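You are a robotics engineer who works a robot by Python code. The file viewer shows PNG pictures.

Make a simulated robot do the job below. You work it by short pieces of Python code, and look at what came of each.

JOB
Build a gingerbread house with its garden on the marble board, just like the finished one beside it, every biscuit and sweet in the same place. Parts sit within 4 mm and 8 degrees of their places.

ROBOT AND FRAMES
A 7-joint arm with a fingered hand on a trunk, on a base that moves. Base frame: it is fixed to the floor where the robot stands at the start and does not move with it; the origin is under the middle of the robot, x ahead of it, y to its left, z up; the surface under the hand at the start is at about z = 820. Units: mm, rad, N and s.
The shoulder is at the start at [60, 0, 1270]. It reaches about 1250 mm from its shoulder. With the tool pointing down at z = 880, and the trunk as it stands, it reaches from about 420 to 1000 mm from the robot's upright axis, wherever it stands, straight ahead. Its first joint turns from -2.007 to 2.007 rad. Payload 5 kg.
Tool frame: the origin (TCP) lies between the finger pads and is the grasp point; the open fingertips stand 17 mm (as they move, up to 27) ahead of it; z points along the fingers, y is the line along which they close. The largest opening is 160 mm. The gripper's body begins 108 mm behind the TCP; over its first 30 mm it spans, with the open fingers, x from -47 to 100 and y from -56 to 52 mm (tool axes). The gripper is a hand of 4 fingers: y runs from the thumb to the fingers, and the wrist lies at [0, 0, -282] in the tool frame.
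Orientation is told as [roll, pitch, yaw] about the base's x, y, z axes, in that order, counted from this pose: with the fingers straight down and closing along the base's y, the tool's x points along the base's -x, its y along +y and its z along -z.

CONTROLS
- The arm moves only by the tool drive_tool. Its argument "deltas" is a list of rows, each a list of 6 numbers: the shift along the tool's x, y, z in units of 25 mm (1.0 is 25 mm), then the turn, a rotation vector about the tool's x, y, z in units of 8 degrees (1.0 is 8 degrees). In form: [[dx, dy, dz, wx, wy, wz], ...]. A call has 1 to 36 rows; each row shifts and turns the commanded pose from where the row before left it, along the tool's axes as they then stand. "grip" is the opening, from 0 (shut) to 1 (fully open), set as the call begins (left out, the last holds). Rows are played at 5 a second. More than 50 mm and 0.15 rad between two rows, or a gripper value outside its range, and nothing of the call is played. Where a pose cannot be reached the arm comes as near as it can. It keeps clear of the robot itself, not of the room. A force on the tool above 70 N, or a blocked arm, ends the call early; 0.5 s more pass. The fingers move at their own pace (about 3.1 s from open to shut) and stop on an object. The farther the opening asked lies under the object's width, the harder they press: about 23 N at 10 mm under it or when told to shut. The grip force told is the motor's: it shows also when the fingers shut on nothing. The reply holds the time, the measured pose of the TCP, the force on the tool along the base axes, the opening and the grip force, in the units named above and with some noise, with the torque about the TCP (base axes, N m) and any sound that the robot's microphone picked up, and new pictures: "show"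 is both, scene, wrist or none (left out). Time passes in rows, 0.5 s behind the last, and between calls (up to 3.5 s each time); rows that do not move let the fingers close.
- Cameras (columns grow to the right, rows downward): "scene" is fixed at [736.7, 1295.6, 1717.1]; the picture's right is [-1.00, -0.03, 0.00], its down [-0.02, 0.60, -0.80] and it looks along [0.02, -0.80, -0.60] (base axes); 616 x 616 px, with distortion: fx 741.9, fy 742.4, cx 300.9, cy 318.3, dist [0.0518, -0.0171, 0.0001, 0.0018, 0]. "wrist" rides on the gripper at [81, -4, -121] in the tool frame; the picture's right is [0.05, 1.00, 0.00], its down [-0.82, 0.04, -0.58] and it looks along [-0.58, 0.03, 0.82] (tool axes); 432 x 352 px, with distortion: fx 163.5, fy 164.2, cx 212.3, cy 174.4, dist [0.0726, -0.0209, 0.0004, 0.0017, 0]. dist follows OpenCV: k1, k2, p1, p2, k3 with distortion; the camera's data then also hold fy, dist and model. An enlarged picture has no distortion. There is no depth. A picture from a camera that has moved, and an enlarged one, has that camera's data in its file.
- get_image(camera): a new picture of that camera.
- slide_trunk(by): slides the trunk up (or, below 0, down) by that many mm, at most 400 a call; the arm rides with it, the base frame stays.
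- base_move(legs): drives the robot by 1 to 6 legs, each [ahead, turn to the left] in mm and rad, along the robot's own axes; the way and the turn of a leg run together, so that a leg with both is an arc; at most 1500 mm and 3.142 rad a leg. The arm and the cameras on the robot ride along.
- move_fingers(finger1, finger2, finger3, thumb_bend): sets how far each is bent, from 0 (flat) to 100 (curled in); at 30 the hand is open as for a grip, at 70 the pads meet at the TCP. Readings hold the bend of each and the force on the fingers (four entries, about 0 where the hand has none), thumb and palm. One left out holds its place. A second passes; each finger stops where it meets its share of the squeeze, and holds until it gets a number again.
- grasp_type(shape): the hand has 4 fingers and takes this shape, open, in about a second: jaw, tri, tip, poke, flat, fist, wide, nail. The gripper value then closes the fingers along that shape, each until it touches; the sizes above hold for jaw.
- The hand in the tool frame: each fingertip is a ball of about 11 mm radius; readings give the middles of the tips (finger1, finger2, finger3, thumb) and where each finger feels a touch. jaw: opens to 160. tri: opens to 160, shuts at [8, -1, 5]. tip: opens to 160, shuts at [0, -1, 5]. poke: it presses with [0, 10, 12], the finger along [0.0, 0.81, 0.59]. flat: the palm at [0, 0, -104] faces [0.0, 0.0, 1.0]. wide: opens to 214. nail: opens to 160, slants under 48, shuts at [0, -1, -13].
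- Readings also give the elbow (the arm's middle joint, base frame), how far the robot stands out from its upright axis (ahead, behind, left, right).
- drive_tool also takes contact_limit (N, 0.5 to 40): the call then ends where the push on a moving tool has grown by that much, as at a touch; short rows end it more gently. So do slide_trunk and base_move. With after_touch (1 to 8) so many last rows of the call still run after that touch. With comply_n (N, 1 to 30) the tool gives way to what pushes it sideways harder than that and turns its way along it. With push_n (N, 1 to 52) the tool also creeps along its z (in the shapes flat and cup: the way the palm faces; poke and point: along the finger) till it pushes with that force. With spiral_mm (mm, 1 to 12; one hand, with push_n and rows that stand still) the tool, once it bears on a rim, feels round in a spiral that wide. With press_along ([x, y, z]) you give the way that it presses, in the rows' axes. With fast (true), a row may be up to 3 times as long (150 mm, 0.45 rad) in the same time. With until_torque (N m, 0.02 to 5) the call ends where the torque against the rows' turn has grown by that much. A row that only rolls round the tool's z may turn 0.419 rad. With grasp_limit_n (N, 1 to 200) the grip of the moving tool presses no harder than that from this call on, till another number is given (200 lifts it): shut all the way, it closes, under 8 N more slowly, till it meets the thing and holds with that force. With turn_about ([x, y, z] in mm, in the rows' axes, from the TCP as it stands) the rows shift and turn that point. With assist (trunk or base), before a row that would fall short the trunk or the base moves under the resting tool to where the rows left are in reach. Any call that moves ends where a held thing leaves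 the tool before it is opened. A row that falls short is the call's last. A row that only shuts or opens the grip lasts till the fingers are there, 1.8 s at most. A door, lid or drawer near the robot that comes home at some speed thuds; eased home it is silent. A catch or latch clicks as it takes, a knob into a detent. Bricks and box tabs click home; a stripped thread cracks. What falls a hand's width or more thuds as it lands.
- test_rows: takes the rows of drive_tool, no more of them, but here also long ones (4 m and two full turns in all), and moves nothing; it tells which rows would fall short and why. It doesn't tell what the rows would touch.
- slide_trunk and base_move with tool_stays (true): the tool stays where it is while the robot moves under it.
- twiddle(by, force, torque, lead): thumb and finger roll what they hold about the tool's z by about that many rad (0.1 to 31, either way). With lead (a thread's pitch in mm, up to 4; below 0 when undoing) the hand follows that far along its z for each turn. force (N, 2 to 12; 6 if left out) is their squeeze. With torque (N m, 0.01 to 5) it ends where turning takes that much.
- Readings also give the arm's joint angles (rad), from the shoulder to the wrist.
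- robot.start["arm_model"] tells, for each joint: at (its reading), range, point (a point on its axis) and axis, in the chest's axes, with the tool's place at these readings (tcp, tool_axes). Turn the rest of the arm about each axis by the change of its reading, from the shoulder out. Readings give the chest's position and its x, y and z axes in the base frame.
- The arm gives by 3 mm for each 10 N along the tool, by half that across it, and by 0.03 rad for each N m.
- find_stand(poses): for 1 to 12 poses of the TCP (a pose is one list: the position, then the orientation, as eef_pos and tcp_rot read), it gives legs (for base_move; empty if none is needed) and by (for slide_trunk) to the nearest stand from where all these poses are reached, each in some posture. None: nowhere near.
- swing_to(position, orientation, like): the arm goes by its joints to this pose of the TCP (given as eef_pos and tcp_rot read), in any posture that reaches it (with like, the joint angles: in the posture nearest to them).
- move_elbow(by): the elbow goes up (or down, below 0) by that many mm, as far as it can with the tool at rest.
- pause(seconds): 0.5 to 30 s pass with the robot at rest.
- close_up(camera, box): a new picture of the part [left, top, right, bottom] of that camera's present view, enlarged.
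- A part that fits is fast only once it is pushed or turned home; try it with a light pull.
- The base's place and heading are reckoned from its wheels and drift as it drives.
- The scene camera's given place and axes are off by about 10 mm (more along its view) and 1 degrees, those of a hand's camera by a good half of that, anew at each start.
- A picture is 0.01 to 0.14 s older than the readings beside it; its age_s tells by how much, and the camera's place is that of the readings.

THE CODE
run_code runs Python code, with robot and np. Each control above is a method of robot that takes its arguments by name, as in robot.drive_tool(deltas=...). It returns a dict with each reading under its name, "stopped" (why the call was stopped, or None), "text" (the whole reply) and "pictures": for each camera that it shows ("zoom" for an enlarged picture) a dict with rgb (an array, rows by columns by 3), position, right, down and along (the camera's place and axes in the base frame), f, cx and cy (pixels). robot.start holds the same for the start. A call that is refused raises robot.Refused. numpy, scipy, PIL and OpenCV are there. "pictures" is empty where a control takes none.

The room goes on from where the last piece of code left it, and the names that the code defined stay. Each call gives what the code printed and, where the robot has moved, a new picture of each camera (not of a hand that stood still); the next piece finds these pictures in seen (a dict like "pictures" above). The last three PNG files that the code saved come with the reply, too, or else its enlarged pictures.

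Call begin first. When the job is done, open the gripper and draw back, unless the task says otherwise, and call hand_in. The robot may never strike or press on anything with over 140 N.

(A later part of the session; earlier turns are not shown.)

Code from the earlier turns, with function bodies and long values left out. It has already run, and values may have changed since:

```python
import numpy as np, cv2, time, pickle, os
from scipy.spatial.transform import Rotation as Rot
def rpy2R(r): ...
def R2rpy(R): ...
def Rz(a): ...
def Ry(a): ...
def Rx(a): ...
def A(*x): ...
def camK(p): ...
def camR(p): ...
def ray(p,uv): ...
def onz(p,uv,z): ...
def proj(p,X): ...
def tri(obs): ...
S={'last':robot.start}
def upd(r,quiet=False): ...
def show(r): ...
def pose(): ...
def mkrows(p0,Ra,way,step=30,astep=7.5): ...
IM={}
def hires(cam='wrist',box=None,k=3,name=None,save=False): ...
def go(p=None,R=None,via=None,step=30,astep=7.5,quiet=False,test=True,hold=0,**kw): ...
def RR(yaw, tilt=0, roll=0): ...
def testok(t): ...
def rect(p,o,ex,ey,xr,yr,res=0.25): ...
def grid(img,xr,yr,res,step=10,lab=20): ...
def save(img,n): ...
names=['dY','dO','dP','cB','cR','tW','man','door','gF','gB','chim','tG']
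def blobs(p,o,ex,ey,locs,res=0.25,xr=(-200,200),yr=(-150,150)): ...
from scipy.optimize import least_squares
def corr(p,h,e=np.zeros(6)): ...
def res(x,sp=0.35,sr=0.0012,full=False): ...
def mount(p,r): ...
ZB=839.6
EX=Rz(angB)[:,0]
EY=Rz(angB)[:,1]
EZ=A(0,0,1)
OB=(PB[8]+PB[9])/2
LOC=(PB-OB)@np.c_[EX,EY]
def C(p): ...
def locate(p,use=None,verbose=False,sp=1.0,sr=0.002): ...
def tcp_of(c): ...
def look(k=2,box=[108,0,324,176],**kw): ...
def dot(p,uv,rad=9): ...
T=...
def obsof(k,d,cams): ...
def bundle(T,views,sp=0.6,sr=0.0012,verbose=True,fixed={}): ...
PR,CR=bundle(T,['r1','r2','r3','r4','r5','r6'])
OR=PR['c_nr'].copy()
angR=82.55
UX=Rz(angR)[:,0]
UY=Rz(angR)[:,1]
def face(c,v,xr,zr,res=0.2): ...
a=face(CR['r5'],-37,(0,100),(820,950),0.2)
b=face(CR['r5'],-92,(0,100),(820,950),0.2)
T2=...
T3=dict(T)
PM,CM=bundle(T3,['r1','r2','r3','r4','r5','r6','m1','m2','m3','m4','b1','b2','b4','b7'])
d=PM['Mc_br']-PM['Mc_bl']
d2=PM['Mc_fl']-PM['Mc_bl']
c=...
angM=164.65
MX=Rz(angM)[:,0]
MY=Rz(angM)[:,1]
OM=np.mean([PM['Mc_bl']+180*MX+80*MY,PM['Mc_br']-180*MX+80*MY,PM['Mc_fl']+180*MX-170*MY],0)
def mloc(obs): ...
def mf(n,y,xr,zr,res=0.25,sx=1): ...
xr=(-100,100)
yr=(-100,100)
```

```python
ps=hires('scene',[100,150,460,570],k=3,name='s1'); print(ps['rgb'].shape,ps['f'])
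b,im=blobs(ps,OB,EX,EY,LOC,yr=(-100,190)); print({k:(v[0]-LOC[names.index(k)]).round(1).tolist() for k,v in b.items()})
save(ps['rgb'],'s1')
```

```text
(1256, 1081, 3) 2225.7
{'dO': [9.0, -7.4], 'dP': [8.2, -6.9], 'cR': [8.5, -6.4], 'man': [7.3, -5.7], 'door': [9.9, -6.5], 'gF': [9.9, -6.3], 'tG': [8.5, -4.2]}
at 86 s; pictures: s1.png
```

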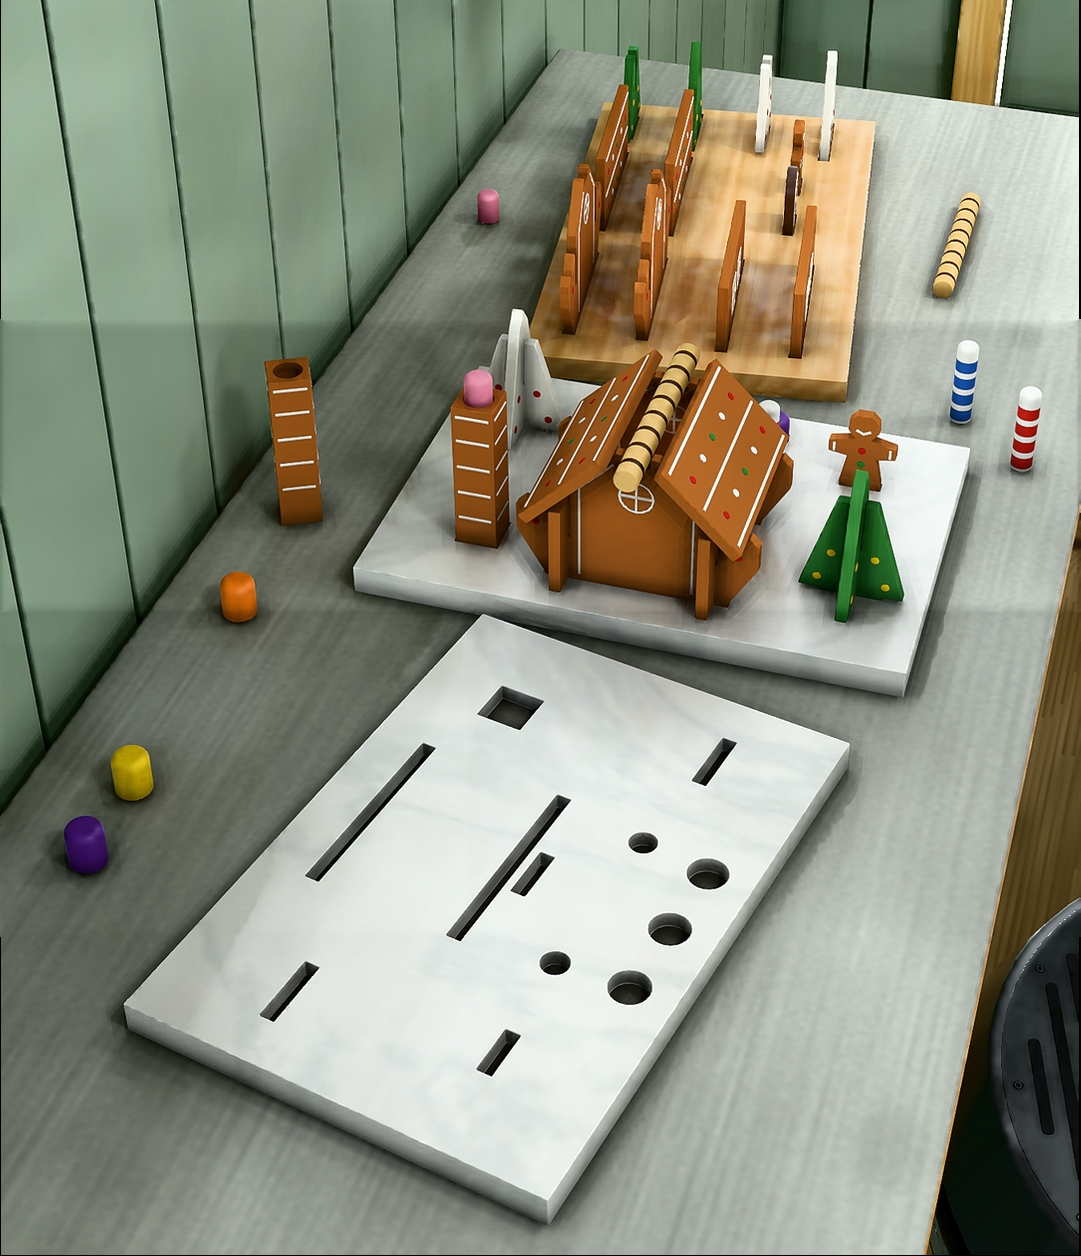

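```python
def BP(x,y,z=0): return OB+x*EX+y*EY+z*EZ
def toB(X): return (A(X)-OB)@np.c_[EX,EY,EZ]
b,im=blobs(ps,OB,EX,EY,LOC+[10,-6.5],yr=(-100,190))
uv=[proj(ps,BP(*v[0])) for k,v in b.items()]; P=[BP(*LOC[names.index(k)]) for k in b]; w=[0.3]*len(P)
for X,u,ww in [(BP(-180,-80),(484,615),1),(BP(-180,170),(850,743),1),(BP(180,170),(550,1201),1),(BP(180,-80),(124,1004),1),(PM['Mc_bl'],(353,568),2),(PM['Mc_br'],(905,674),2),(PM['c_nl'],(847,382),2),(PM['c_nr'],(874,122),2),(PM['c_fr'],(603,103),2),
   (PM['d_a1M'],dot(ps,(766,424),6),1),(PM['d_a5M'],dot(ps,(726,515),6),1),(PM['d_b1M'],dot(ps,(731,396),6),1),(PM['d_b5M'],dot(ps,(692,480),6),1),(PM['d_a4M'],dot(ps,(737,492),6),1),(PM['d_b4M'],dot(ps,(702,458),6),1)]:
    P.append(X); uv.append(A(u)); w.append(ww)
P=np.array(P); uv=np.array(uv); w=A(w)
s=least_squares(lambda h:((proj(corr(ps,h),P)-uv)/w[:,None]).ravel(),np.zeros(6),x_scale=[1,1,1,.001,.001,.001],loss='soft_l1')
HS=s.x; print(HS[:3].round(1),np.degrees(HS[3:]).round(2)); print((proj(corr(ps,HS),P)-uv).round(1).tolist())
def CS(p): return corr(p,HS)
cs=CS(ps)
# table height from the board's lower corners
for top,bot in [((550,1201),(549,1224)),((124,1004),(127,1027)),((905,674),(903,696)),((353,568),(356,590))]:
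    X=onz(cs,top,ZB); zs=np.arange(800,840,0.1); d=[np.linalg.norm(proj(cs,[X[0],X[1],z])-bot) for z in zs]; print('table z',zs[np.argmin(d)].round(1),end='; ')
cb={n:locate(IM[n]) for n in ['b1','b2','b3','b4']}
for n,ob in dict(purple=[(cs,(86,844)),(cb['b1'],(1079,123)),(cb['b2'],(682,588)),(cb['b3'],(276,504))],yellow=[(cs,(132,772)),(cb['b1'],(1031,265)),(cb['b2'],(611,597)),(cb['b3'],(212,428))],
   orange=[(cs,(238,597)),(CM['m4'],(769,293)),(CM['m1'],(555,592)),(CM['m3'],(429,542))],pink=[(cs,(488,206)),(CM['r3'],(807,426)),(CM['r6'],(791,199)),(CM['r2'],(637,509))],
   chimtop=[(cs,(288,370)),(CM['m2'],(153,528)),(CM['m3'],(296,560)),(CM['m4'],(768,530))],
   blue=[(cs,(967,349)),(CM['m4'],(213,642))],red=[(cs,(1031,395)),(CM['m4'],(144,610))],
   rollN=[(cs,(942,288)),(CM['r3'],(276,302))],rollF=[(cs,(972,200)),(CM['r3'],(304,484)),(CM['r6'],(130,297))]).items():
    X,e=tri(ob); print(n,X.round(1),e)
print('far edge',[onz(cs,u,820).round(0) for u in [(560,49),(355,325),(0,815)]])
```

```text
[ -5.6  -1.8 -12.6] [0.19 0.82 0.24]
[[0.0, -0.1], [-0.0, -0.1], [-0.0, -0.0], [0.1, -0.1], [0.0, 0.1], [0.1, -0.0], [-0.0, 0.1], [0.2, 0.1], [-0.1, 0.2], [0.1, -0.1], [0.2, -0.1], [-0.1, 0.0], [-1.7, -2.1], [-0.2, -0.1], [-2.6, -0.2], [-1.3, -0.2], [0.5, -0.9], [-0.6, 0.6], [-0.9, 0.7], [0.7, -0.5], [-1.0, -0.3], [-3.7, 6.6], [0.0, 0.3], [-0.1, 0.9], [-0.1, 0.2], [0.0, 0.2], [-0.2, 0.0]]
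table z 821.9; table z 822.0; table z 821.9; table z 821.4; purple [1040.5  424.6  833.4] [0.4, 1.0, 0.8, 0.4]
yellow [1025.6  366.3  833.6] [0.4, 0.4, 0.4, 0.4]
orange [987.7 204.4 833.2] [0.4, 0.5, 0.9, 0.2]
pink [ 858.5 -312.3  832.5] [0.3, 0.2, 0.3, 0.2]
chimtop [963.1  94.1 934.2] [0.9, 0.8, 0.5, 0.8]
blue [502.3 -27.3 879. ] [1.2, 1.2]
red [465.6  32.1 880.2] [1.1, 1.1]
rollN [ 496.1 -200.1  827. ] [0.3, 0.3]
rollF [ 457.5 -340.2  827.5] [1.1, 0.7, 0.5]
far edge [array([ 809., -640.,  820.]), array([ 951., -145.,  820.]), array([1099.,  389.,  820.])]
at 86 s; pictures: none, as the robot has not moved
```

```python
r=go([740,100,1100],RR(-90))
r=go([780,480,1020],RR(-90),hold=1)
ims=[]
def snap(box=(190,150,390,350)):
    return robot.close_up(camera='scene',box=list(box))['pictures']['zoom']['rgb']
print(proj(CS(robot.get_image(camera='scene')['pictures']['scene']),A(780,480,1020)))
for sh in ['tip','tri','jaw','nail']:
    r=upd(robot.grasp_type(shape=sh),True); print(sh,r['fingertips'],r['bend'])
    for g in [0.3,0.15,0.05]:
        r=upd(robot.drive_tool(deltas=[[0]*6]*(12 if g==0.3 else 4),grip=g),True); print('  ',g,r['grip_width'],r['fingertips'],r['bend'])
        if g==0.15: ims.append(snap((180,170,360,350))); ims.append(cv2.resize(robot.get_image(camera='wrist')['pictures']['wrist']['rgb'],(756,616)))
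save(np.vstack([np.hstack(ims[:2]),np.hstack(ims[2:4])]),'f1'); save(np.vstack([np.hstack(ims[4:6]),np.hstack(ims[6:8])]),'f2')
```

```text
t 89.9 p [739.6, 99.4, 1099.3] rpy [ -0.11  -0.4  -90.13] F [0.2, 0.3, 0.0] w 212.4 gf 0.1  []
t 93.4 p [782.1, 480.3, 1020.8] rpy [-6.000e-02  2.900e-01 -9.001e+01] F [-0.7, 1.0, 0.1] w 212.4 gf 0.0  []
[281.54847292 370.9115061 ]
tip [[30.0, 122.1, -12.9], [-0.1, 91.3, 6.1], [-30.3, 122.9, -13.3], [0.5, -94.6, 4.3]] [3.0, 29.0, 3.0, 23.0]
   0.3 48.7 [[30.3, 124.6, -15.2], [-0.1, 34.1, 6.1], [-29.9, 125.1, -15.0], [0.2, -36.9, 4.1]] [1.0, 58.0, 1.0, 58.0]
   0.15 23.5 [[30.3, 122.8, -14.6], [-0.6, 21.9, 6.0], [-30.8, 123.4, -14.3], [0.1, -23.9, 4.0]] [2.0, 64.0, 2.0, 64.0]
   0.05 8.4 [[30.2, 122.4, -13.3], [-0.4, 14.3, 5.8], [-30.1, 122.3, -12.3], [-0.2, -17.2, 3.8]] [2.0, 68.0, 2.0, 68.0]
tri [[29.3, 90.6, 6.4], [0.5, 86.4, 8.7], [-30.1, 122.3, -12.3], [0.1, -88.1, 5.5]] [29.0, 31.0, 2.0, 32.0]
   0.3 48.9 [[30.4, 33.8, 6.0], [0.0, 34.1, 6.0], [-29.6, 124.5, -14.2], [-0.3, -37.1, 3.9]] [58.0, 58.0, 1.0, 58.0]
   0.15 23.1 [[29.9, 23.0, 7.1], [0.0, 21.6, 5.6], [-29.6, 124.5, -14.2], [0.0, -25.4, 4.0]] [64.0, 64.0, 1.0, 64.0]
   0.05 8.1 [[29.8, 13.6, 5.4], [0.1, 15.4, 6.6], [-30.5, 123.6, -15.4], [0.6, -15.8, 3.9]] [68.0, 68.0, 2.0, 68.0]
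jaw [[29.7, 82.5, 8.5], [-0.2, 84.3, 8.1], [-29.8, 91.1, 4.5], [0.5, -88.7, 6.1]] [33.0, 33.0, 30.0, 32.0]
   0.3 48.4 [[29.5, 35.0, 7.3], [0.9, 35.4, 5.7], [-29.5, 34.3, 6.9], [0.2, -37.0, 3.0]] [58.0, 58.0, 58.0, 58.0]
   0.15 24.5 [[30.8, 22.7, 6.2], [-0.2, 22.7, 5.4], [-29.5, 22.3, 6.0], [-0.2, -23.5, 3.9]] [64.0, 64.0, 65.0, 64.0]
   0.05 7.4 [[30.4, 14.8, 5.9], [0.0, 14.2, 6.0], [-30.2, 15.4, 6.1], [-0.2, -17.0, 4.9]] [68.0, 68.0, 68.0, 69.0]
nail [[30.5, 120.9, -12.0], [0.0, 88.0, 6.7], [-30.2, 114.3, -7.2], [0.7, -87.0, 6.7]] [5.0, 31.0, 9.0, 32.0]
   0.3 48.4 [[30.2, 125.3, -15.7], [0.3, 34.0, -12.3], [-29.7, 124.2, -15.7], [0.2, -36.7, -13.0]] [2.0, 62.0, 2.0, 46.0]
   0.15 23.2 [[29.7, 124.0, -13.7], [0.0, 22.2, -11.9], [-30.2, 123.9, -15.2], [1.2, -25.0, -12.8]] [1.0, 70.0, 2.0, 55.0]
   0.05 8.3 [[30.1, 125.1, -15.4], [-0.6, 14.7, -11.7], [-29.5, 124.2, -14.8], [0.8, -17.3, -13.8]] [1.0, 73.0, 1.0, 59.0]
at 131 s; pictures: scene, wrist, f1.png, f2.png
```

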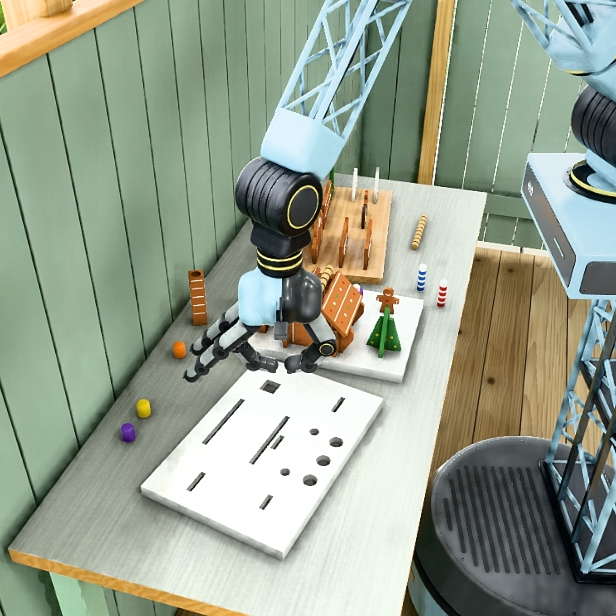

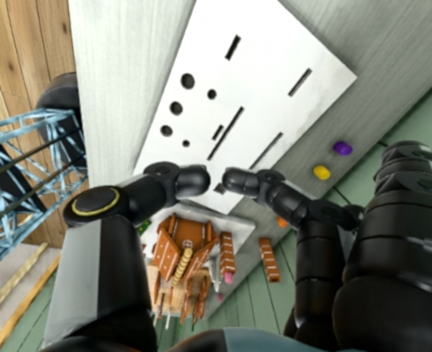

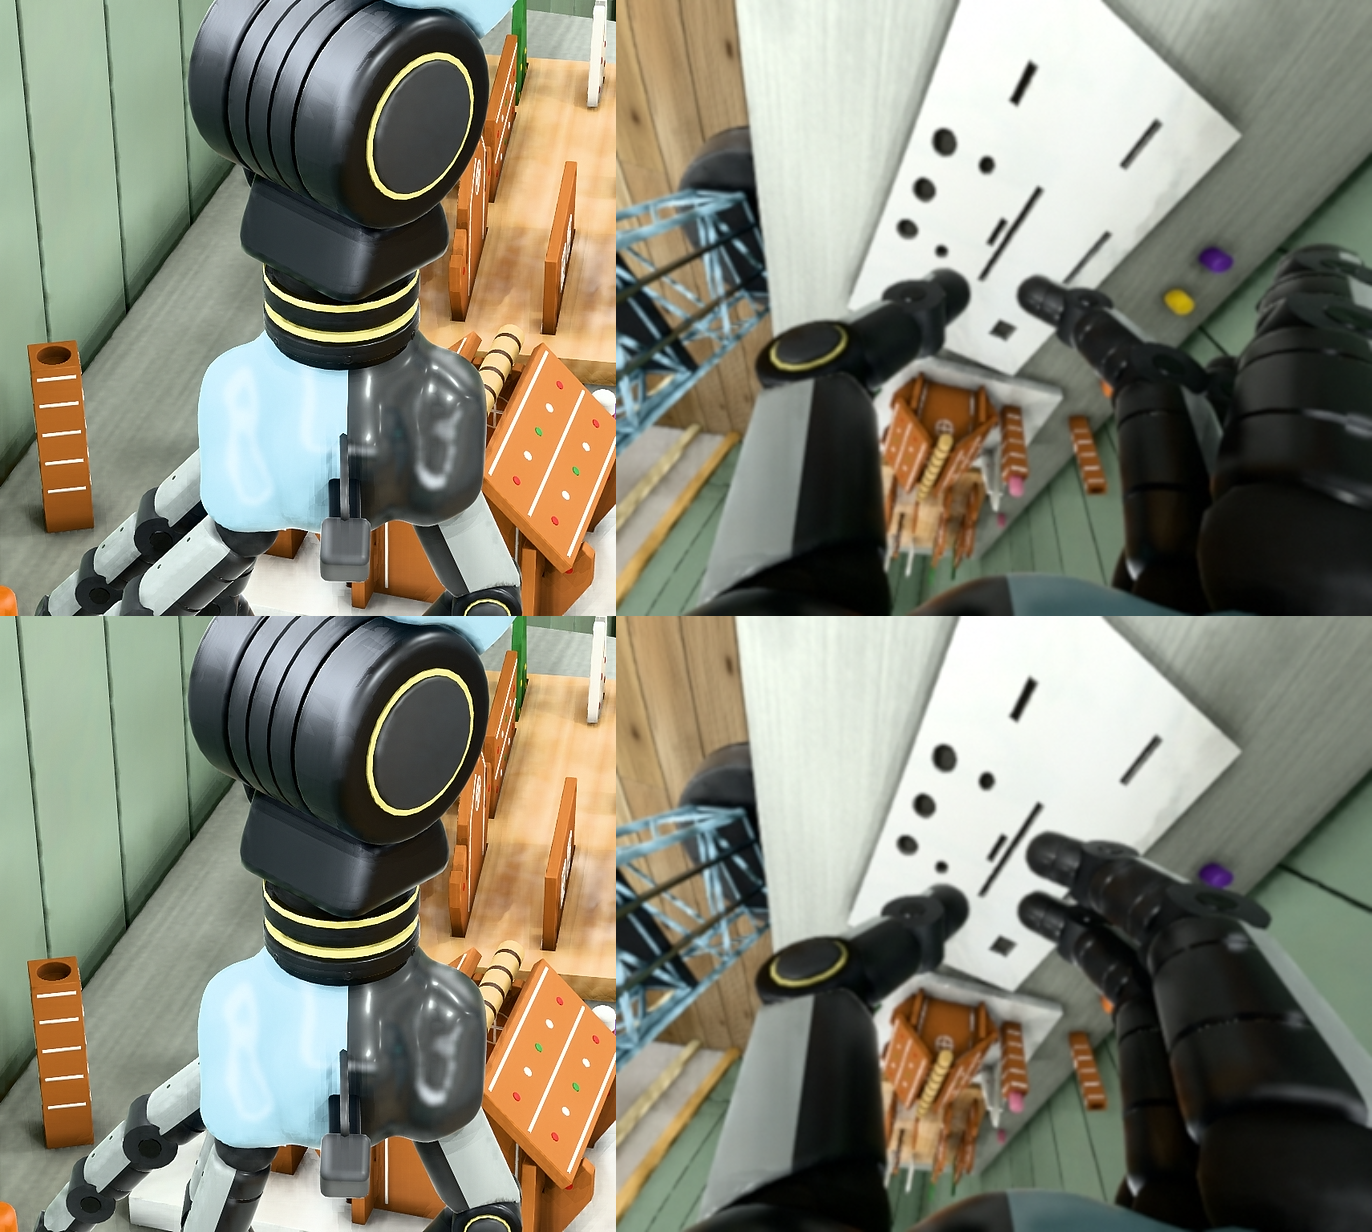

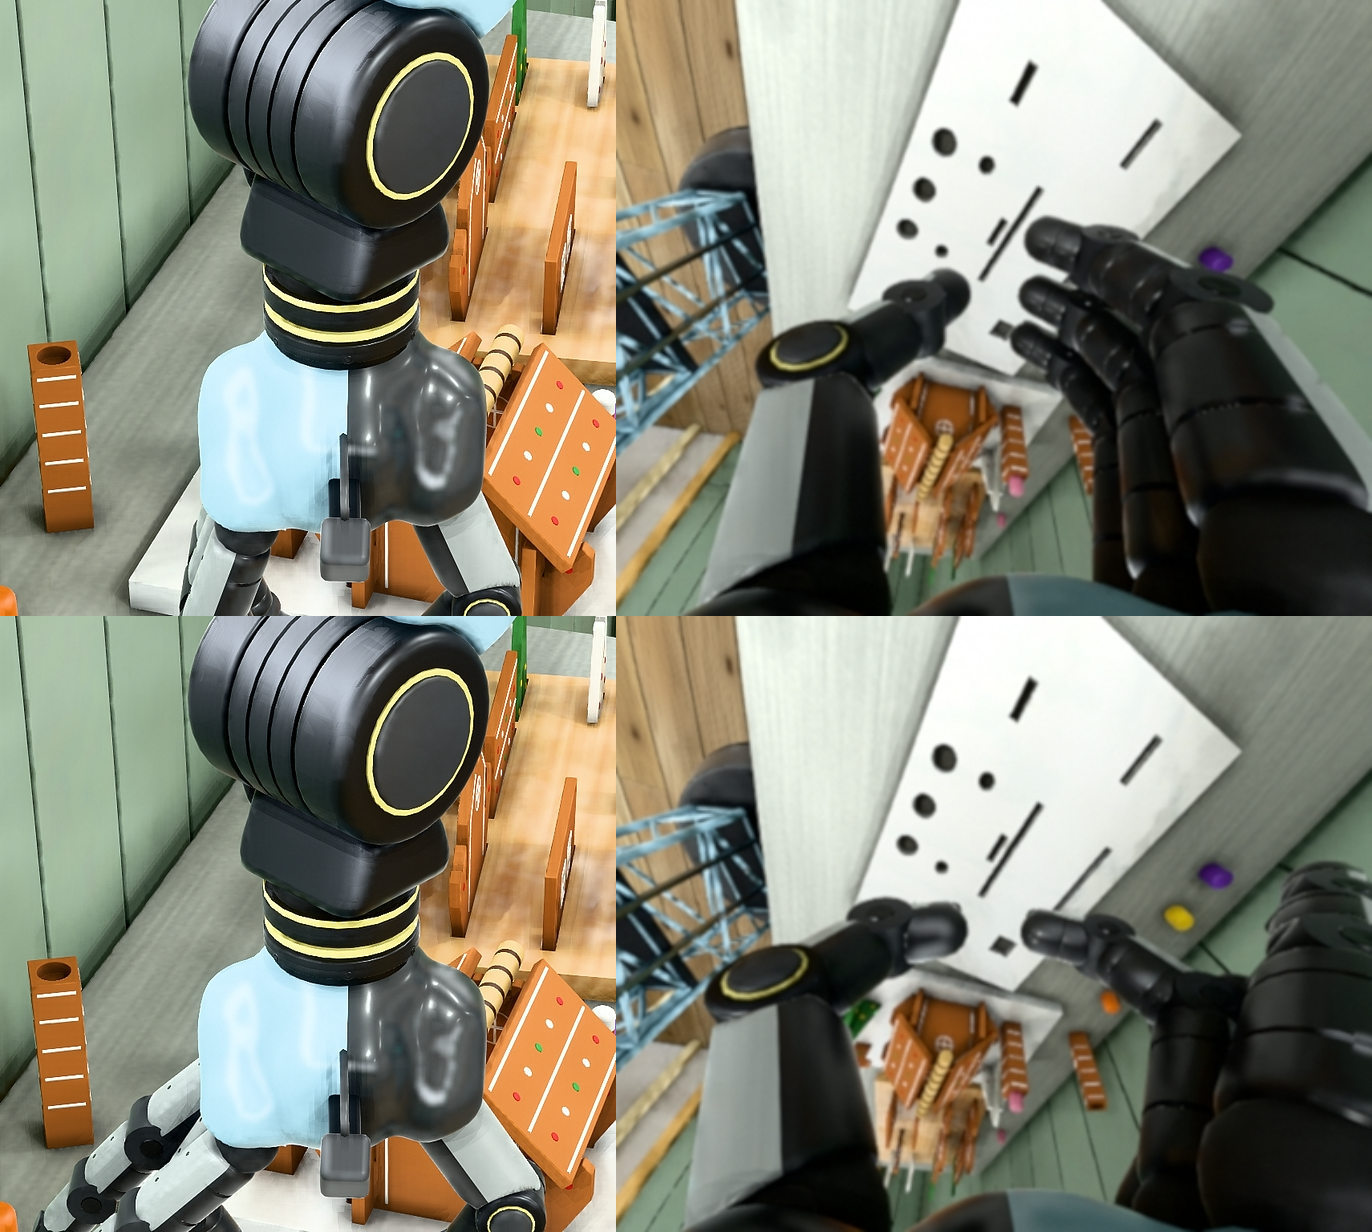

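```python
r=upd(robot.grasp_type(shape='tip'),True)
out=[]
for g in [0.15,0.9]:
    r=upd(robot.drive_tool(deltas=[[0]*6]*12,grip=g))
    p=CS(hires('scene',[170,260,400,420],k=4)); t,R=pose()
    xr=(-130,150); yr=(-30,130)
    out.append(grid(rect(p,t,R[:,1],-R[:,2],xr,yr,0.25),xr,yr,0.25))
save(np.vstack(out),'f1')
```

```text
t 137.0 p [782.0, 480.1, 1020.8] rpy [-6.000e-02  2.900e-01 -9.001e+01] F [0.0, 1.0, -0.1] w 23.8 gf 0.1  []
t 141.6 p [782.1, 480.1, 1020.8] rpy [-6.000e-02  2.900e-01 -9.001e+01] F [-0.2, 0.3, 0.0] w 143.3 gf 0.1  []
at 142 s; pictures: scene, wrist, f1.png
```

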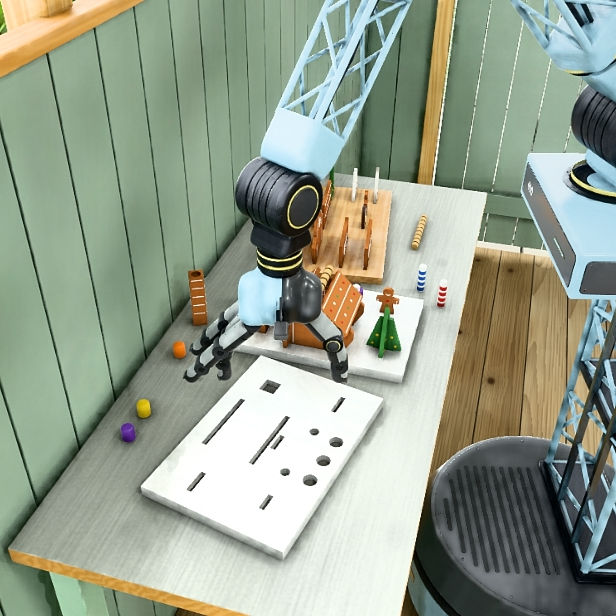

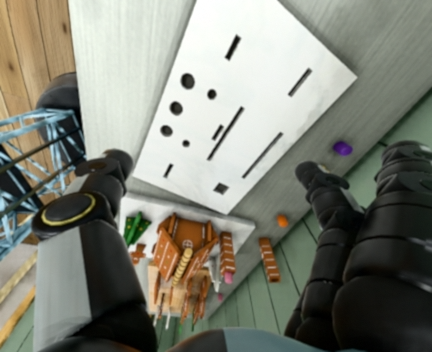

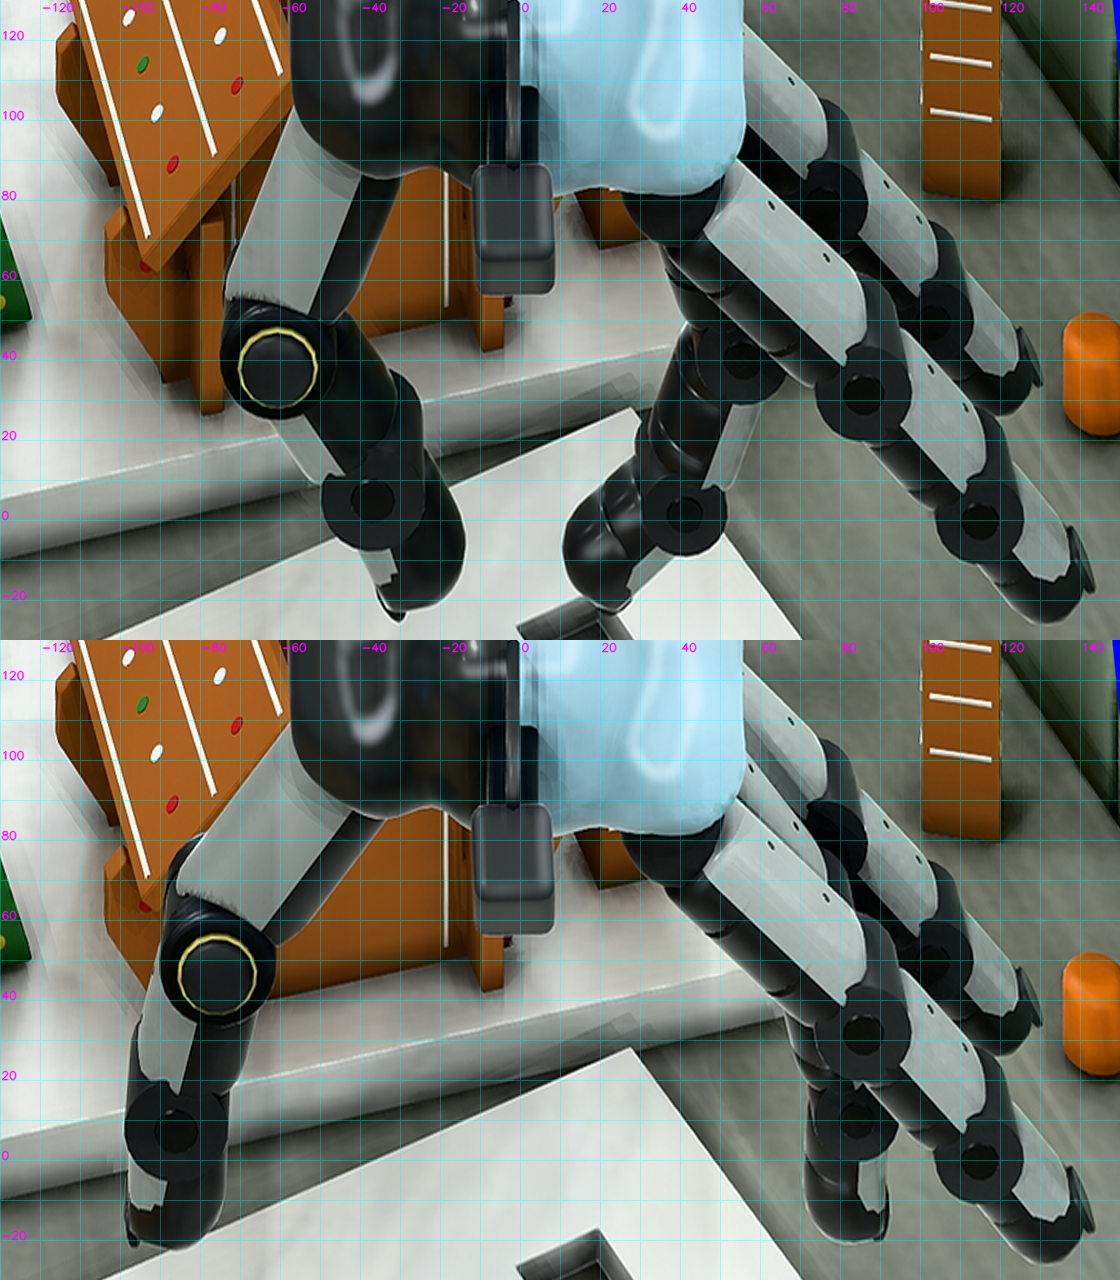

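```python
lib6=r'''
from scipy.optimize import least_squares
from scipy.ndimage import map_coordinates, gaussian_filter1d
from scipy.spatial import cKDTree
class Mesh:
    def __init__(s,V,F,cls,dots=None):
        s.V=np.array(V,float); s.F=F; s.cls=cls; s.dots=dots
        s.N=[]; 
        for f in F:
            P=s.V[f]; n=np.cross(P,np.roll(P,-1,0)).sum(0); s.N.append(n/(np.linalg.norm(n)+1e-12))
        s.N=np.array(s.N); s.P=np.array([s.V[f[0]] for f in F])
        E={}
        for k,f in enumerate(F):
            for a,b in zip(f,f[1:]+f[:1]): E.setdefault((min(a,b),max(a,b)),[]).append(k)
        s.E=np.array([[a,b,v[0],v[1]] for (a,b),v in E.items() if len(v)==2])
        pts=[]
        for a,b,_,_ in s.E:
            n=int(np.linalg.norm(s.V[a]-s.V[b])/3)+1; pts.append(np.linspace(s.V[a],s.V[b],n+1))
        s.cloud=np.vstack(pts)
def extrude(poly,t,cls,dots=None):
    poly=np.array(poly,float); n=len(poly)
    if np.sum(poly[:,0]*np.roll(poly[:,1],-1)-poly[:,1]*np.roll(poly[:,0],-1))<0: poly=poly[::-1]
    V=[(x,-t/2,z) for x,z in poly]+[(x,t/2,z) for x,z in poly]
    F=[list(range(n)),list(range(2*n-1,n-1,-1))]+[[i,i+n,(i+1)%n+n,(i+1)%n] for i in range(n)]
    m=Mesh(V,F,cls,dots); m.poly=poly; m.t=t
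    g=[(x,z) for x in np.arange(poly[:,0].min(),poly[:,0].max(),4) for z in np.arange(poly[:,1].min(),poly[:,1].max(),4) if cv2.pointPolygonTest(poly.astype(np.float32),(float(x),float(z)),False)>0]
    m.cloud=np.vstack([m.cloud]+[[(x,y,z) for x,z in g] for y in(-t/2,t/2)])
    return m
def sym(h): return list(h)+[(-x,z) for x,z in h[::-1] if x>1e-6]
def revolve(prof,cls,n=40):
    V=[(r*np.cos(a),r*np.sin(a),z) for r,z in prof for a in np.arange(n)*2*np.pi/n]
    F=[list(range(n-1,-1,-1)),list(range(n*(len(prof)-1),n*len(prof)))]
    for k in range(len(prof)-1):
        for i in range(n): F.append([k*n+i,k*n+(i+1)%n,(k+1)*n+(i+1)%n,(k+1)*n+i])
    return Mesh(V,F,cls)
def dome(r,h,a,b=None,rb=0.0):
    b=b or a
    lo=[(r-rb,0),(r,rb)] if rb>0 else [(r,0)]
    return lo+[(r-a+a*np.cos(t),h-b+b*np.sin(t)) for t in np.linspace(0,np.pi/2,6)]
CLS=dict(brown=lambda c:c[...,0]-c[...,2],green=lambda c:1.6*(c[...,1]-(c[...,0]+c[...,2])/2),purple=lambda c:1.3*(c[...,2]-c[...,1]),pink=lambda c:1.5*(c[...,0]-c[...,1]),
         dark=lambda c:-c.mean(-1),blue=lambda c:c[...,2]-c[...,0],red=lambda c:c[...,0]-c[...,1],any=None)
def pproj(c,X):
    Y=(X-c['position'])@c['_R'].T
    return c['f']*Y[...,:2]/Y[...,2:3]+A(c['cx'],c['cy'])
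def prep(c):
    c=dict(c); c['_R']=camR(c); return c
def maskof(c,m,pose_,img=None):
    t,R=pose_; uv=pproj(c,m.V@R.T+t)
    M=np.zeros(c['rgb'].shape[:2],np.uint8) if img is None else img
    if np.abs(uv).max()>2e4: return M
    for f in m.F: cv2.fillPoly(M,[np.round(uv[f]*8).astype(np.int32)],1,shift=3)
    return M
def sil(c,m,pose_,ds=1.5,alledges=False):
    t,R=pose_; o=(c['position']-t)@R
    fr=((o-m.P)*m.N).sum(1)>0
    E=m.E[fr[m.E[:,2]]!=fr[m.E[:,3]]]
    P=[];D=[]
    for a,b,_,_ in E:
        L=np.linalg.norm(m.V[b]-m.V[a]); n=max(1,int(L/ds)); s=(np.arange(n)+0.5)/n
        if L>4: s=s[(s*L>0.9)&(s*L<L-0.9)]
        P.append(m.V[a]+s[:,None]*(m.V[b]-m.V[a])); D.append(np.tile((m.V[b]-m.V[a])/L,(len(s),1)))
    P=np.vstack(P); D=np.vstack(D)
    uv=pproj(c,P@R.T+t); d=pproj(c,(P+0.1*D)@R.T+t)-uv; d/=np.linalg.norm(d,axis=1)[:,None]+1e-9
    nr=np.c_[d[:,1],-d[:,0]]; M=maskof(c,m,pose_)
    g=lambda q:map_coordinates(M,[q[:,1],q[:,0]],order=0,cval=1)
    a,b=g(uv+2.5*nr),g(uv-2.5*nr)
    nr[(a==1)&(b==0)]*=-1; k=a!=b
    return P[k],uv[k],nr[k]
def search(c,uv,nr,cls,rng,thr=25):
    s=np.arange(-rng-2,rng+2.01,0.5); Q=uv[:,None]+s[None,:,None]*nr[:,None]
    tg=np.c_[-nr[:,1],nr[:,0]][:,None]
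    if '_f' not in c: c['_f']=c['rgb'].astype(np.float32)
    col=sum(cv2.remap(c['_f'],(Q+k*tg)[...,0].astype(np.float32),(Q+k*tg)[...,1].astype(np.float32),cv2.INTER_LINEAR) for k in(-1,0,1))/3
    h,w=c['rgb'].shape[:2]
    ok=(Q[...,0].min(1)>8)&(Q[...,1].min(1)>8)&(Q[...,0].max(1)<w-9)&(Q[...,1].max(1)<h-9)
    if CLS[cls] is None: g=np.linalg.norm(gaussian_filter1d(col,1.6,axis=1,order=1),axis=2)*2/1.7
    else: g=-gaussian_filter1d(CLS[cls](col),1.6,axis=1,order=1)*2
    wgt=np.exp(-0.5*(s/(rng*0.9))**2); gg=(g*wgt)[:,4:-4]; i=gg.argmax(1)+4; ar=np.arange(len(i))
    y0,y1,y2=g[ar,i-1],g[ar,i],g[ar,i+1]
    off=s[i]+0.5*np.clip(0.5*(y0-y2)/(y0-2*y1+y2-1e-9),-1,1)
    ok&=(y1*3>thr)&(i>4)&(i<len(s)-5)
    return off,ok,y1
def handspheres(w,shape='tip'):
    s=(w-24)/119.; L=lambda a,b:A(a)+s*(A(b)-A(a))
    fing=[(L((22,-6),(82,-6)),11),(L((41,10),(84,16)),11.5),(L((55,48),(74,56)),12.5),(A(40,104),14)]
    th=[(L((-24,-4),(-84,-4)),11.5),(L((-37,13),(-86,16)),13),(L((-60,47),(-76,55)),15),(A(-40,104),16)]
    flat=[(A(124,14),11.5),(A(111,28),11.5),(A(84,58),12.5),(A(42,104),14)]
    out=[]
    def chain(x,ch,tag):
        for k,((a,ra),(b,rb)) in enumerate(zip(ch,ch[1:])):
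            n=int(np.linalg.norm(b-a)/5)+1
            for u in np.linspace(0,1,n+1): q=a+u*(b-a); out.append((x,q[0],-q[1],ra+u*(rb-ra),tag))
    chain(0,fing,0); chain(0,th,1)
    for x in(-30,30): chain(x,flat if shape=='tip' else fing,2)
    for x in(-30,0,30):
        for y in(-37,0,37):
            for h in(124,150,175): out.append((x,y,-h,21,3))
    for x in (60,85): out.append((x,-5,-124,18,4))
    out+= [(0,0,-215,40,5),(0,0,-245,50,5),(0,0,-282,66,5)]
    return np.array(out)
def handmask(c,tcp,w,shape='tip',grow=2.0):
    S_=handspheres(w,shape); t,R=tcp; X=S_[:,:3]@R.T+t
    Y=(X-c['position'])@c['_R'].T; M=np.zeros(c['rgb'].shape[:2],np.uint8)
    for y,sp in zip(Y,S_):
        if y[2]<40 or (c['cam']=='wrist' and sp[4]>=3): continue
        u=c['f']*y[:2]/y[2]+A(c['cx'],c['cy']); r=c['f']*(sp[3]+grow)/y[2]*np.linalg.norm(y)/y[2]
        if np.abs(u).max()<2e4: cv2.circle(M,(int(u[0]),int(u[1])),int(r),1,-1)
    return M
def pert(pose_,e,cen):
    t,R=pose_; dR=Rot.from_rotvec(e[3:6]).as_matrix(); cw=t+R@cen
    return cw+dR@(t-cw)+e[:3],dR@R
def fitpose(m,pose0,cams,occ=None,prior=(3,3,3,.05,.05,.05),rngs=(3.0,1.5,0.8,0.6),cen=None,cls=None,thr=25,sel=None,verbose=True,bias=True):
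    cams=[prep(c) for c in cams]; cen=m.V.mean(0) if cen is None else A(cen); x=np.zeros(6+len(cams)); prior=A(prior); cls=cls or m.cls
    for rg in rngs:
        ps=pert(pose0,x,cen); data=[]
        for i,c in enumerate(cams):
            P,uv,nr=sil(c,m,ps)
            sc=c['f']/((ps[0]+ps[1]@cen-c['position'])@c['_R'][2])
            k=np.ones(len(P),bool)
            if occ is not None and occ[i] is not None: k&=map_coordinates(occ[i],[uv[:,1],uv[:,0]],order=0,cval=1)==0
            if sel is not None: k&=sel(P)
            P,uv,nr=P[k],uv[k],nr[k]
            if len(P)==0: data.append((P,uv,nr,sc)); continue
            off,ok,st=search(c,uv,nr,cls if isinstance(cls,str) else cls[i],max(2.5,rg*sc),thr)
            data.append((P[ok],(uv+off[:,None]*nr)[ok],nr[ok],sc))
        def f(x,split=False):
            t,R=pert(pose0,x,cen); r=[]
            for i,(c,(P,q,nr,sc)) in enumerate(zip(cams,data)):
                r.append((((pproj(c,P@R.T+t)-q)*nr).sum(1)/sc+x[6+i]) if len(P) else np.zeros(0))
            if split: return r
            r=np.concatenate(r); s0=max(0.12,rg*0.2)
            r=np.sign(r)*np.sqrt(np.log1p((r/s0)**2))*0.6
            return np.r_[r,x[:6]/prior,x[6:]/(0.15 if bias else 0.001)]
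        s=least_squares(f,x,x_scale=np.r_[1,1,1,.01,.01,.01,np.ones(len(cams))],diff_step=None); x=s.x
    sd=np.sqrt(np.diag(np.linalg.pinv(s.jac.T@s.jac))); r=f(x,True)
    info=dict(n=[len(a) for a in r],mad=[round(float(np.median(np.abs(a))),2) if len(a) else None for a in r],bias=x[6:].round(2).tolist(),sd=np.r_[sd[:3],np.degrees(sd[3:6])].round(2).tolist())
    if verbose: print('  fit',info)
    S['fitdata']=data; S['fitinfo']=info
    return pert(pose0,x,cen)
def overlay(c,items,margin=30,size=600,pts=None,focus=None,wire=False):
    c=prep(c); U=[pproj(c,m.V@p[1].T+p[0]) for m,p in items]
    al=U[0] if focus is None else pproj(c,np.array(focus)); lo=al.min(0)-margin; hi=al.max(0)+margin; ce=(lo+hi)/2; hs=(hi-lo).max()/2; k=size/(2*hs)
    M=np.array([[k,0,-k*(ce[0]-hs)],[0,k,-k*(ce[1]-hs)]]); im=cv2.warpAffine(c['rgb'],M,(size,size),flags=cv2.INTER_CUBIC)
    for (m,p),uv in zip(items,U):
        uv=uv@M[:,:2].T+M[:,2]; o=(c['position']-p[0])@p[1]; fr=((o-m.P)*m.N).sum(1)>0
        for a,b,fa,fb in m.E:
            if fr[fa]!=fr[fb] or (fr[fa] and m.N[fa]@m.N[fb]<0.7):
                L=np.linalg.norm(uv[b]-uv[a]); 
                if L>5000: continue
                for s in np.linspace(0,1,int(L/5)+2):
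                    q=uv[a]+s*(uv[b]-uv[a]); cv2.circle(im,(int(q[0]*8),int(q[1]*8)),6,(0,255,255),-1,cv2.LINE_AA,3)
    if pts is not None:
        for q in pts@M[:,:2].T+M[:,2]: cv2.circle(im,(int(q[0]*8),int(q[1]*8)),8,(255,0,255),-1,cv2.LINE_AA,3)
    return im
'''
open('lib6.py','w').write(lib6); exec(lib6)
ZT=821.7
ME={}
def mk():
    ME['gable']=extrude([(x,z+10) for x,z in sym([(60,-10),(60,0),(79,32),(79,50),(72,57),(66,51),(52.7,64.3),(52.7,32),(43.3,32),(43.3,73.7),(14.5,102.5),(8.5,102.5),(8.5,94.5)])],8,'brown')
    ME['wall']=extrude(sym([(40.3,0),(40.3,33),(49.7,33),(49.7,0),(67,0),(67,63)]),8,'brown')
    ME['roof']=extrude(sym([(67,0),(67,72)]),8,'brown')
    ME['door']=extrude(sym([(16,0)]+[(16*np.cos(a),43+16*np.sin(a)) for a in np.linspace(0,np.pi/2,6)]),8,'dark')
    ME['man']=extrude(sym([(14,0),(14,10),(10.5,34),(22.5,34),(22.5,43),(6,47),(10,53),(10,61),(4.5,67)]),8,'brown')
    ME['tlo']=extrude(sym([(20,0),(20,11),(34,11),(13,80),(4.7,80),(4.7,45)]),8,'green')
    ME['tup']=extrude(sym([(4.7,36),(4.7,0),(34,0),(8.5,83),(0,92)]),8,'green')
    ME['chim']=extrude(sym([(14,0),(14,116)]),28,'brown')
    ME['drop']=revolve(dome(11,26,6,6,1),'brown'); ME['pink']=revolve(dome(9,22,5,5,1),'pink')
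    ME['cane']=revolve(dome(7.5,64,4,4,1),'any'); ME['roll']=revolve([(8,-75),(8,75)],'brown',24)
mk()
RK=Rz(angR)
def RP(u,v,z=828.5): return (OR+u*UX+v*UY+z*EZ,RK.copy())
def toR(X): return (A(X)-OR)@np.c_[UX,UY,EZ]
OBJ={'g3':['gable',RP(326.5,-156)],'g4':['gable',RP(326.4,-211)],'w1':['wall',RP(326.5,-42)],'w2':['wall',RP(326.5,-96)],'r3':['roof',RP(161.4,-156)],'r4':['roof',RP(161.3,-211)],
 'door':['door',RP(196.6,-61)],'man':['man',RP(131.5,-61)],'Wup':['tup',RP(46,-42)],'Wlo':['tlo',RP(46,-96)],'Gup':['tup',RP(46,-156)],'Glo':['tlo',RP(46,-211)]}
def ov(keys,n,**kw): return overlay(CM[n],[(ME[OBJ[k][0]],OBJ[k][1]) for k in keys],**kw)
save(np.vstack([np.hstack([ov(['g3'],'r4'),ov(['w1','w2'],'r4'),ov(['w1','w2'],'r3')]),np.hstack([ov(['Wup'],'r5'),ov(['Glo','Gup'],'r2'),ov(['man','door'],'r5',margin=130)])]),'f1')
```

```text
at 142 s; pictures: f1.png
```

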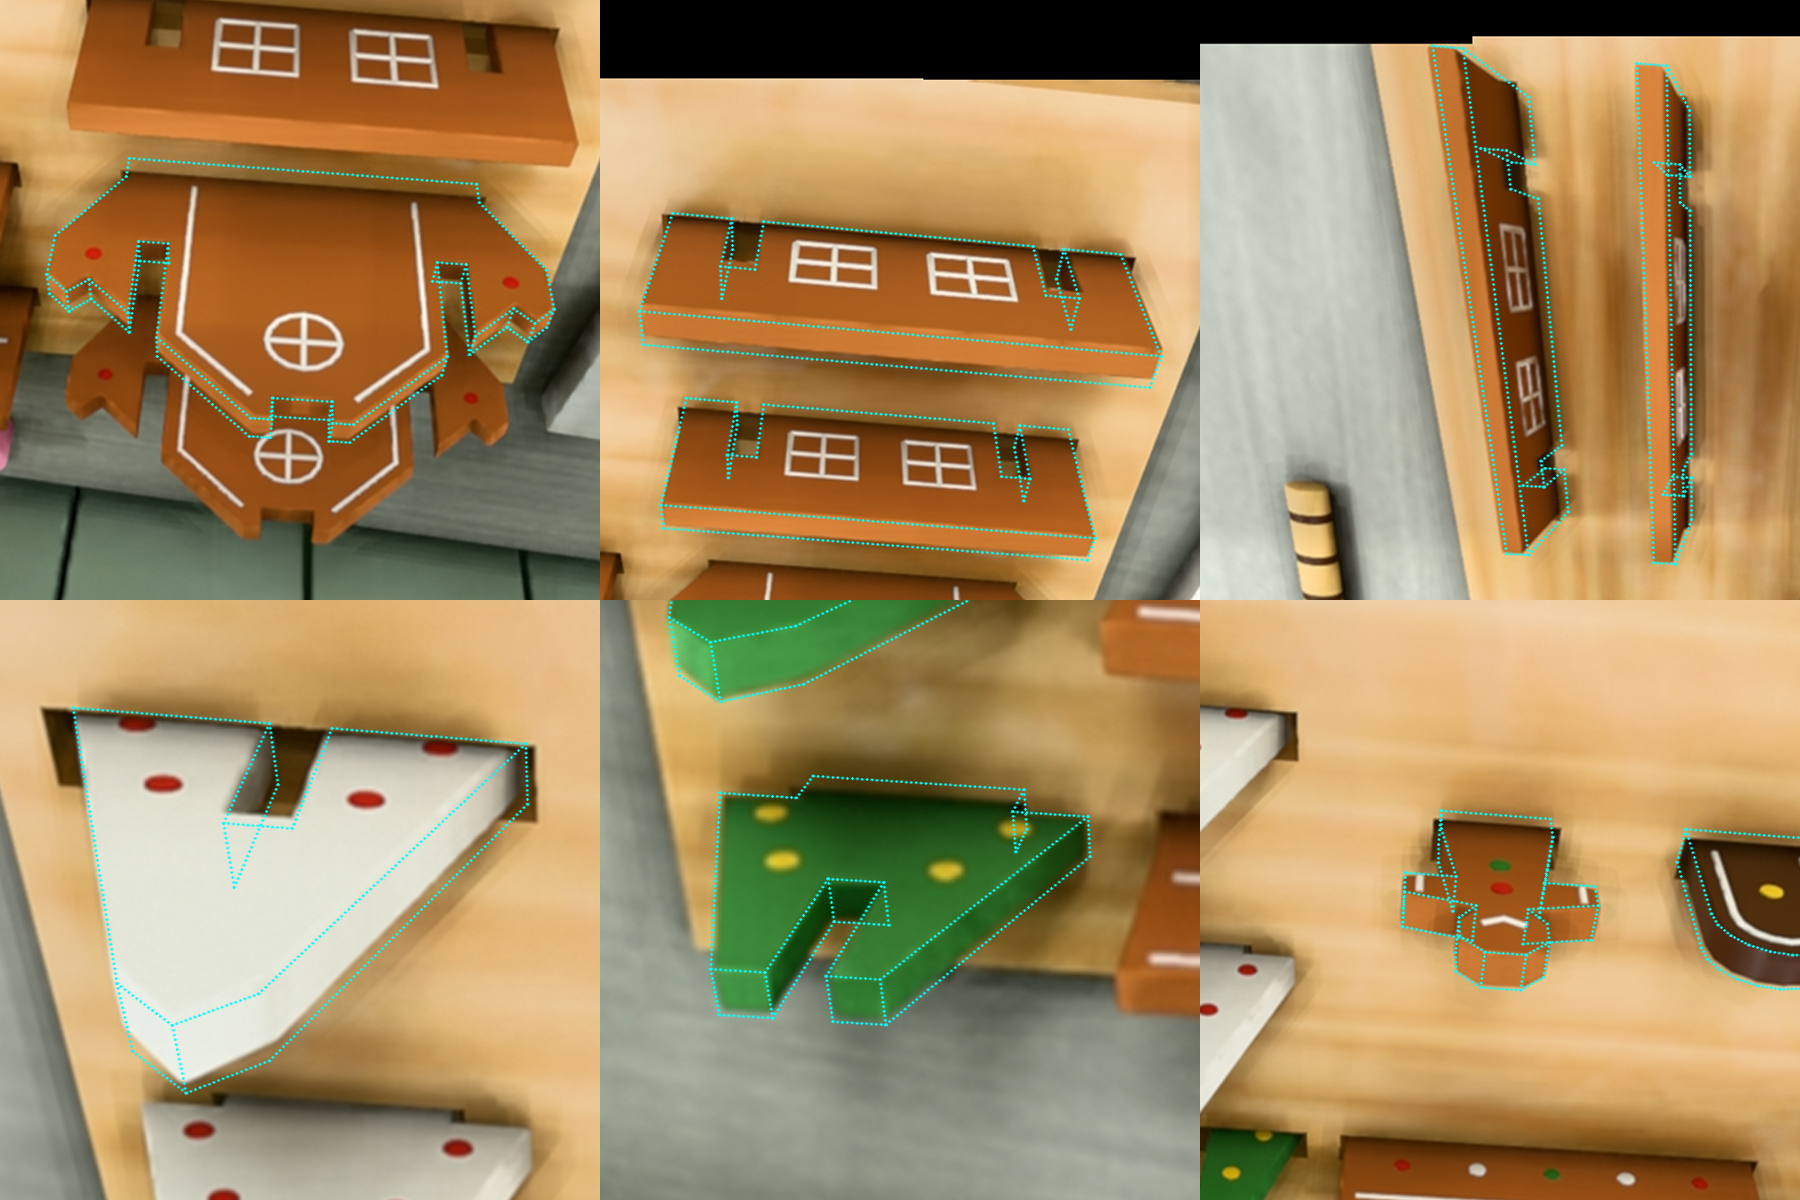

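```python
for k in('w1','Wup'): OBJ[k][1]=(OBJ[k][1][0]+UY,OBJ[k][1][1])
I3=np.eye(3)
OBJ.update(dP=['drop',(A(1040.5,424.6,ZT),I3)],dY=['drop',(A(1025.6,366.3,ZT),I3)],dO=['drop',(A(987.7,204.4,ZT),I3)],pink=['pink',(A(858.5,-312.3,ZT),I3)],
  cB=['cane',(A(502.3,-27.3,ZT),I3)],cR=['cane',(A(465.6,32.1,ZT),I3)],chim=['chim',(A(963.1,94.1,ZT),Rz(0))])
def scene_at(X,k=6,half=None):
    if 'sc0' not in S: S['sc0']=CS(robot.get_image(camera='scene')['pictures']['scene'])
    u=proj(S['sc0'],A(X)); h=308/k
    if half: return CS(hires('scene',[int(u[0]-half[0]),int(u[1]-half[1]),int(u[0]+half[0]),int(u[1]+half[1])],k=k))
    l,t=np.clip(u-h,0,616-2*h).round().astype(int)
    z=robot.close_up(camera='scene',box=[int(l),int(t),int(l+round(2*h)),int(t+round(2*h))])['pictures']['zoom']; z['cam']='scene'
    return CS(z)
sY=scene_at(A(1033,395,835)); sK=scene_at(A(858,-312,835)); sC=scene_at(A(484,0,850)); sH=scene_at(A(963,94,880))
o1=lambda c,k,**kw:overlay(c,[(ME[OBJ[k][0]],OBJ[k][1])],size=400,margin=15,**kw)
save(np.vstack([np.hstack([o1(sY,'dP'),o1(sY,'dY'),o1(cb['b1'],'dY'),o1(cb['b3'],'dY')]),np.hstack([o1(sK,'pink'),o1(CM['r6'],'pink'),o1(sC,'cB'),o1(sC,'cR')]),np.hstack([o1(sH,'chim'),o1(CM['m2'],'chim'),o1(CM['m3'],'chim'),o1(CM['m4'],'chim')])]),'f1')
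for u in [(0,75),(70,40),(140,5)]:
    v=ray(S['sc0'],u); n=A(0.9625,-0.271,0); print((S['sc0']['position']+v*(960-S['sc0']['position']@n)/(v@n)).round(0))
```

```text
[1115.  417. 1425.]
[1072.  265. 1422.]
[1015.   63. 1419.]
at 142 s; pictures: f1.png
```

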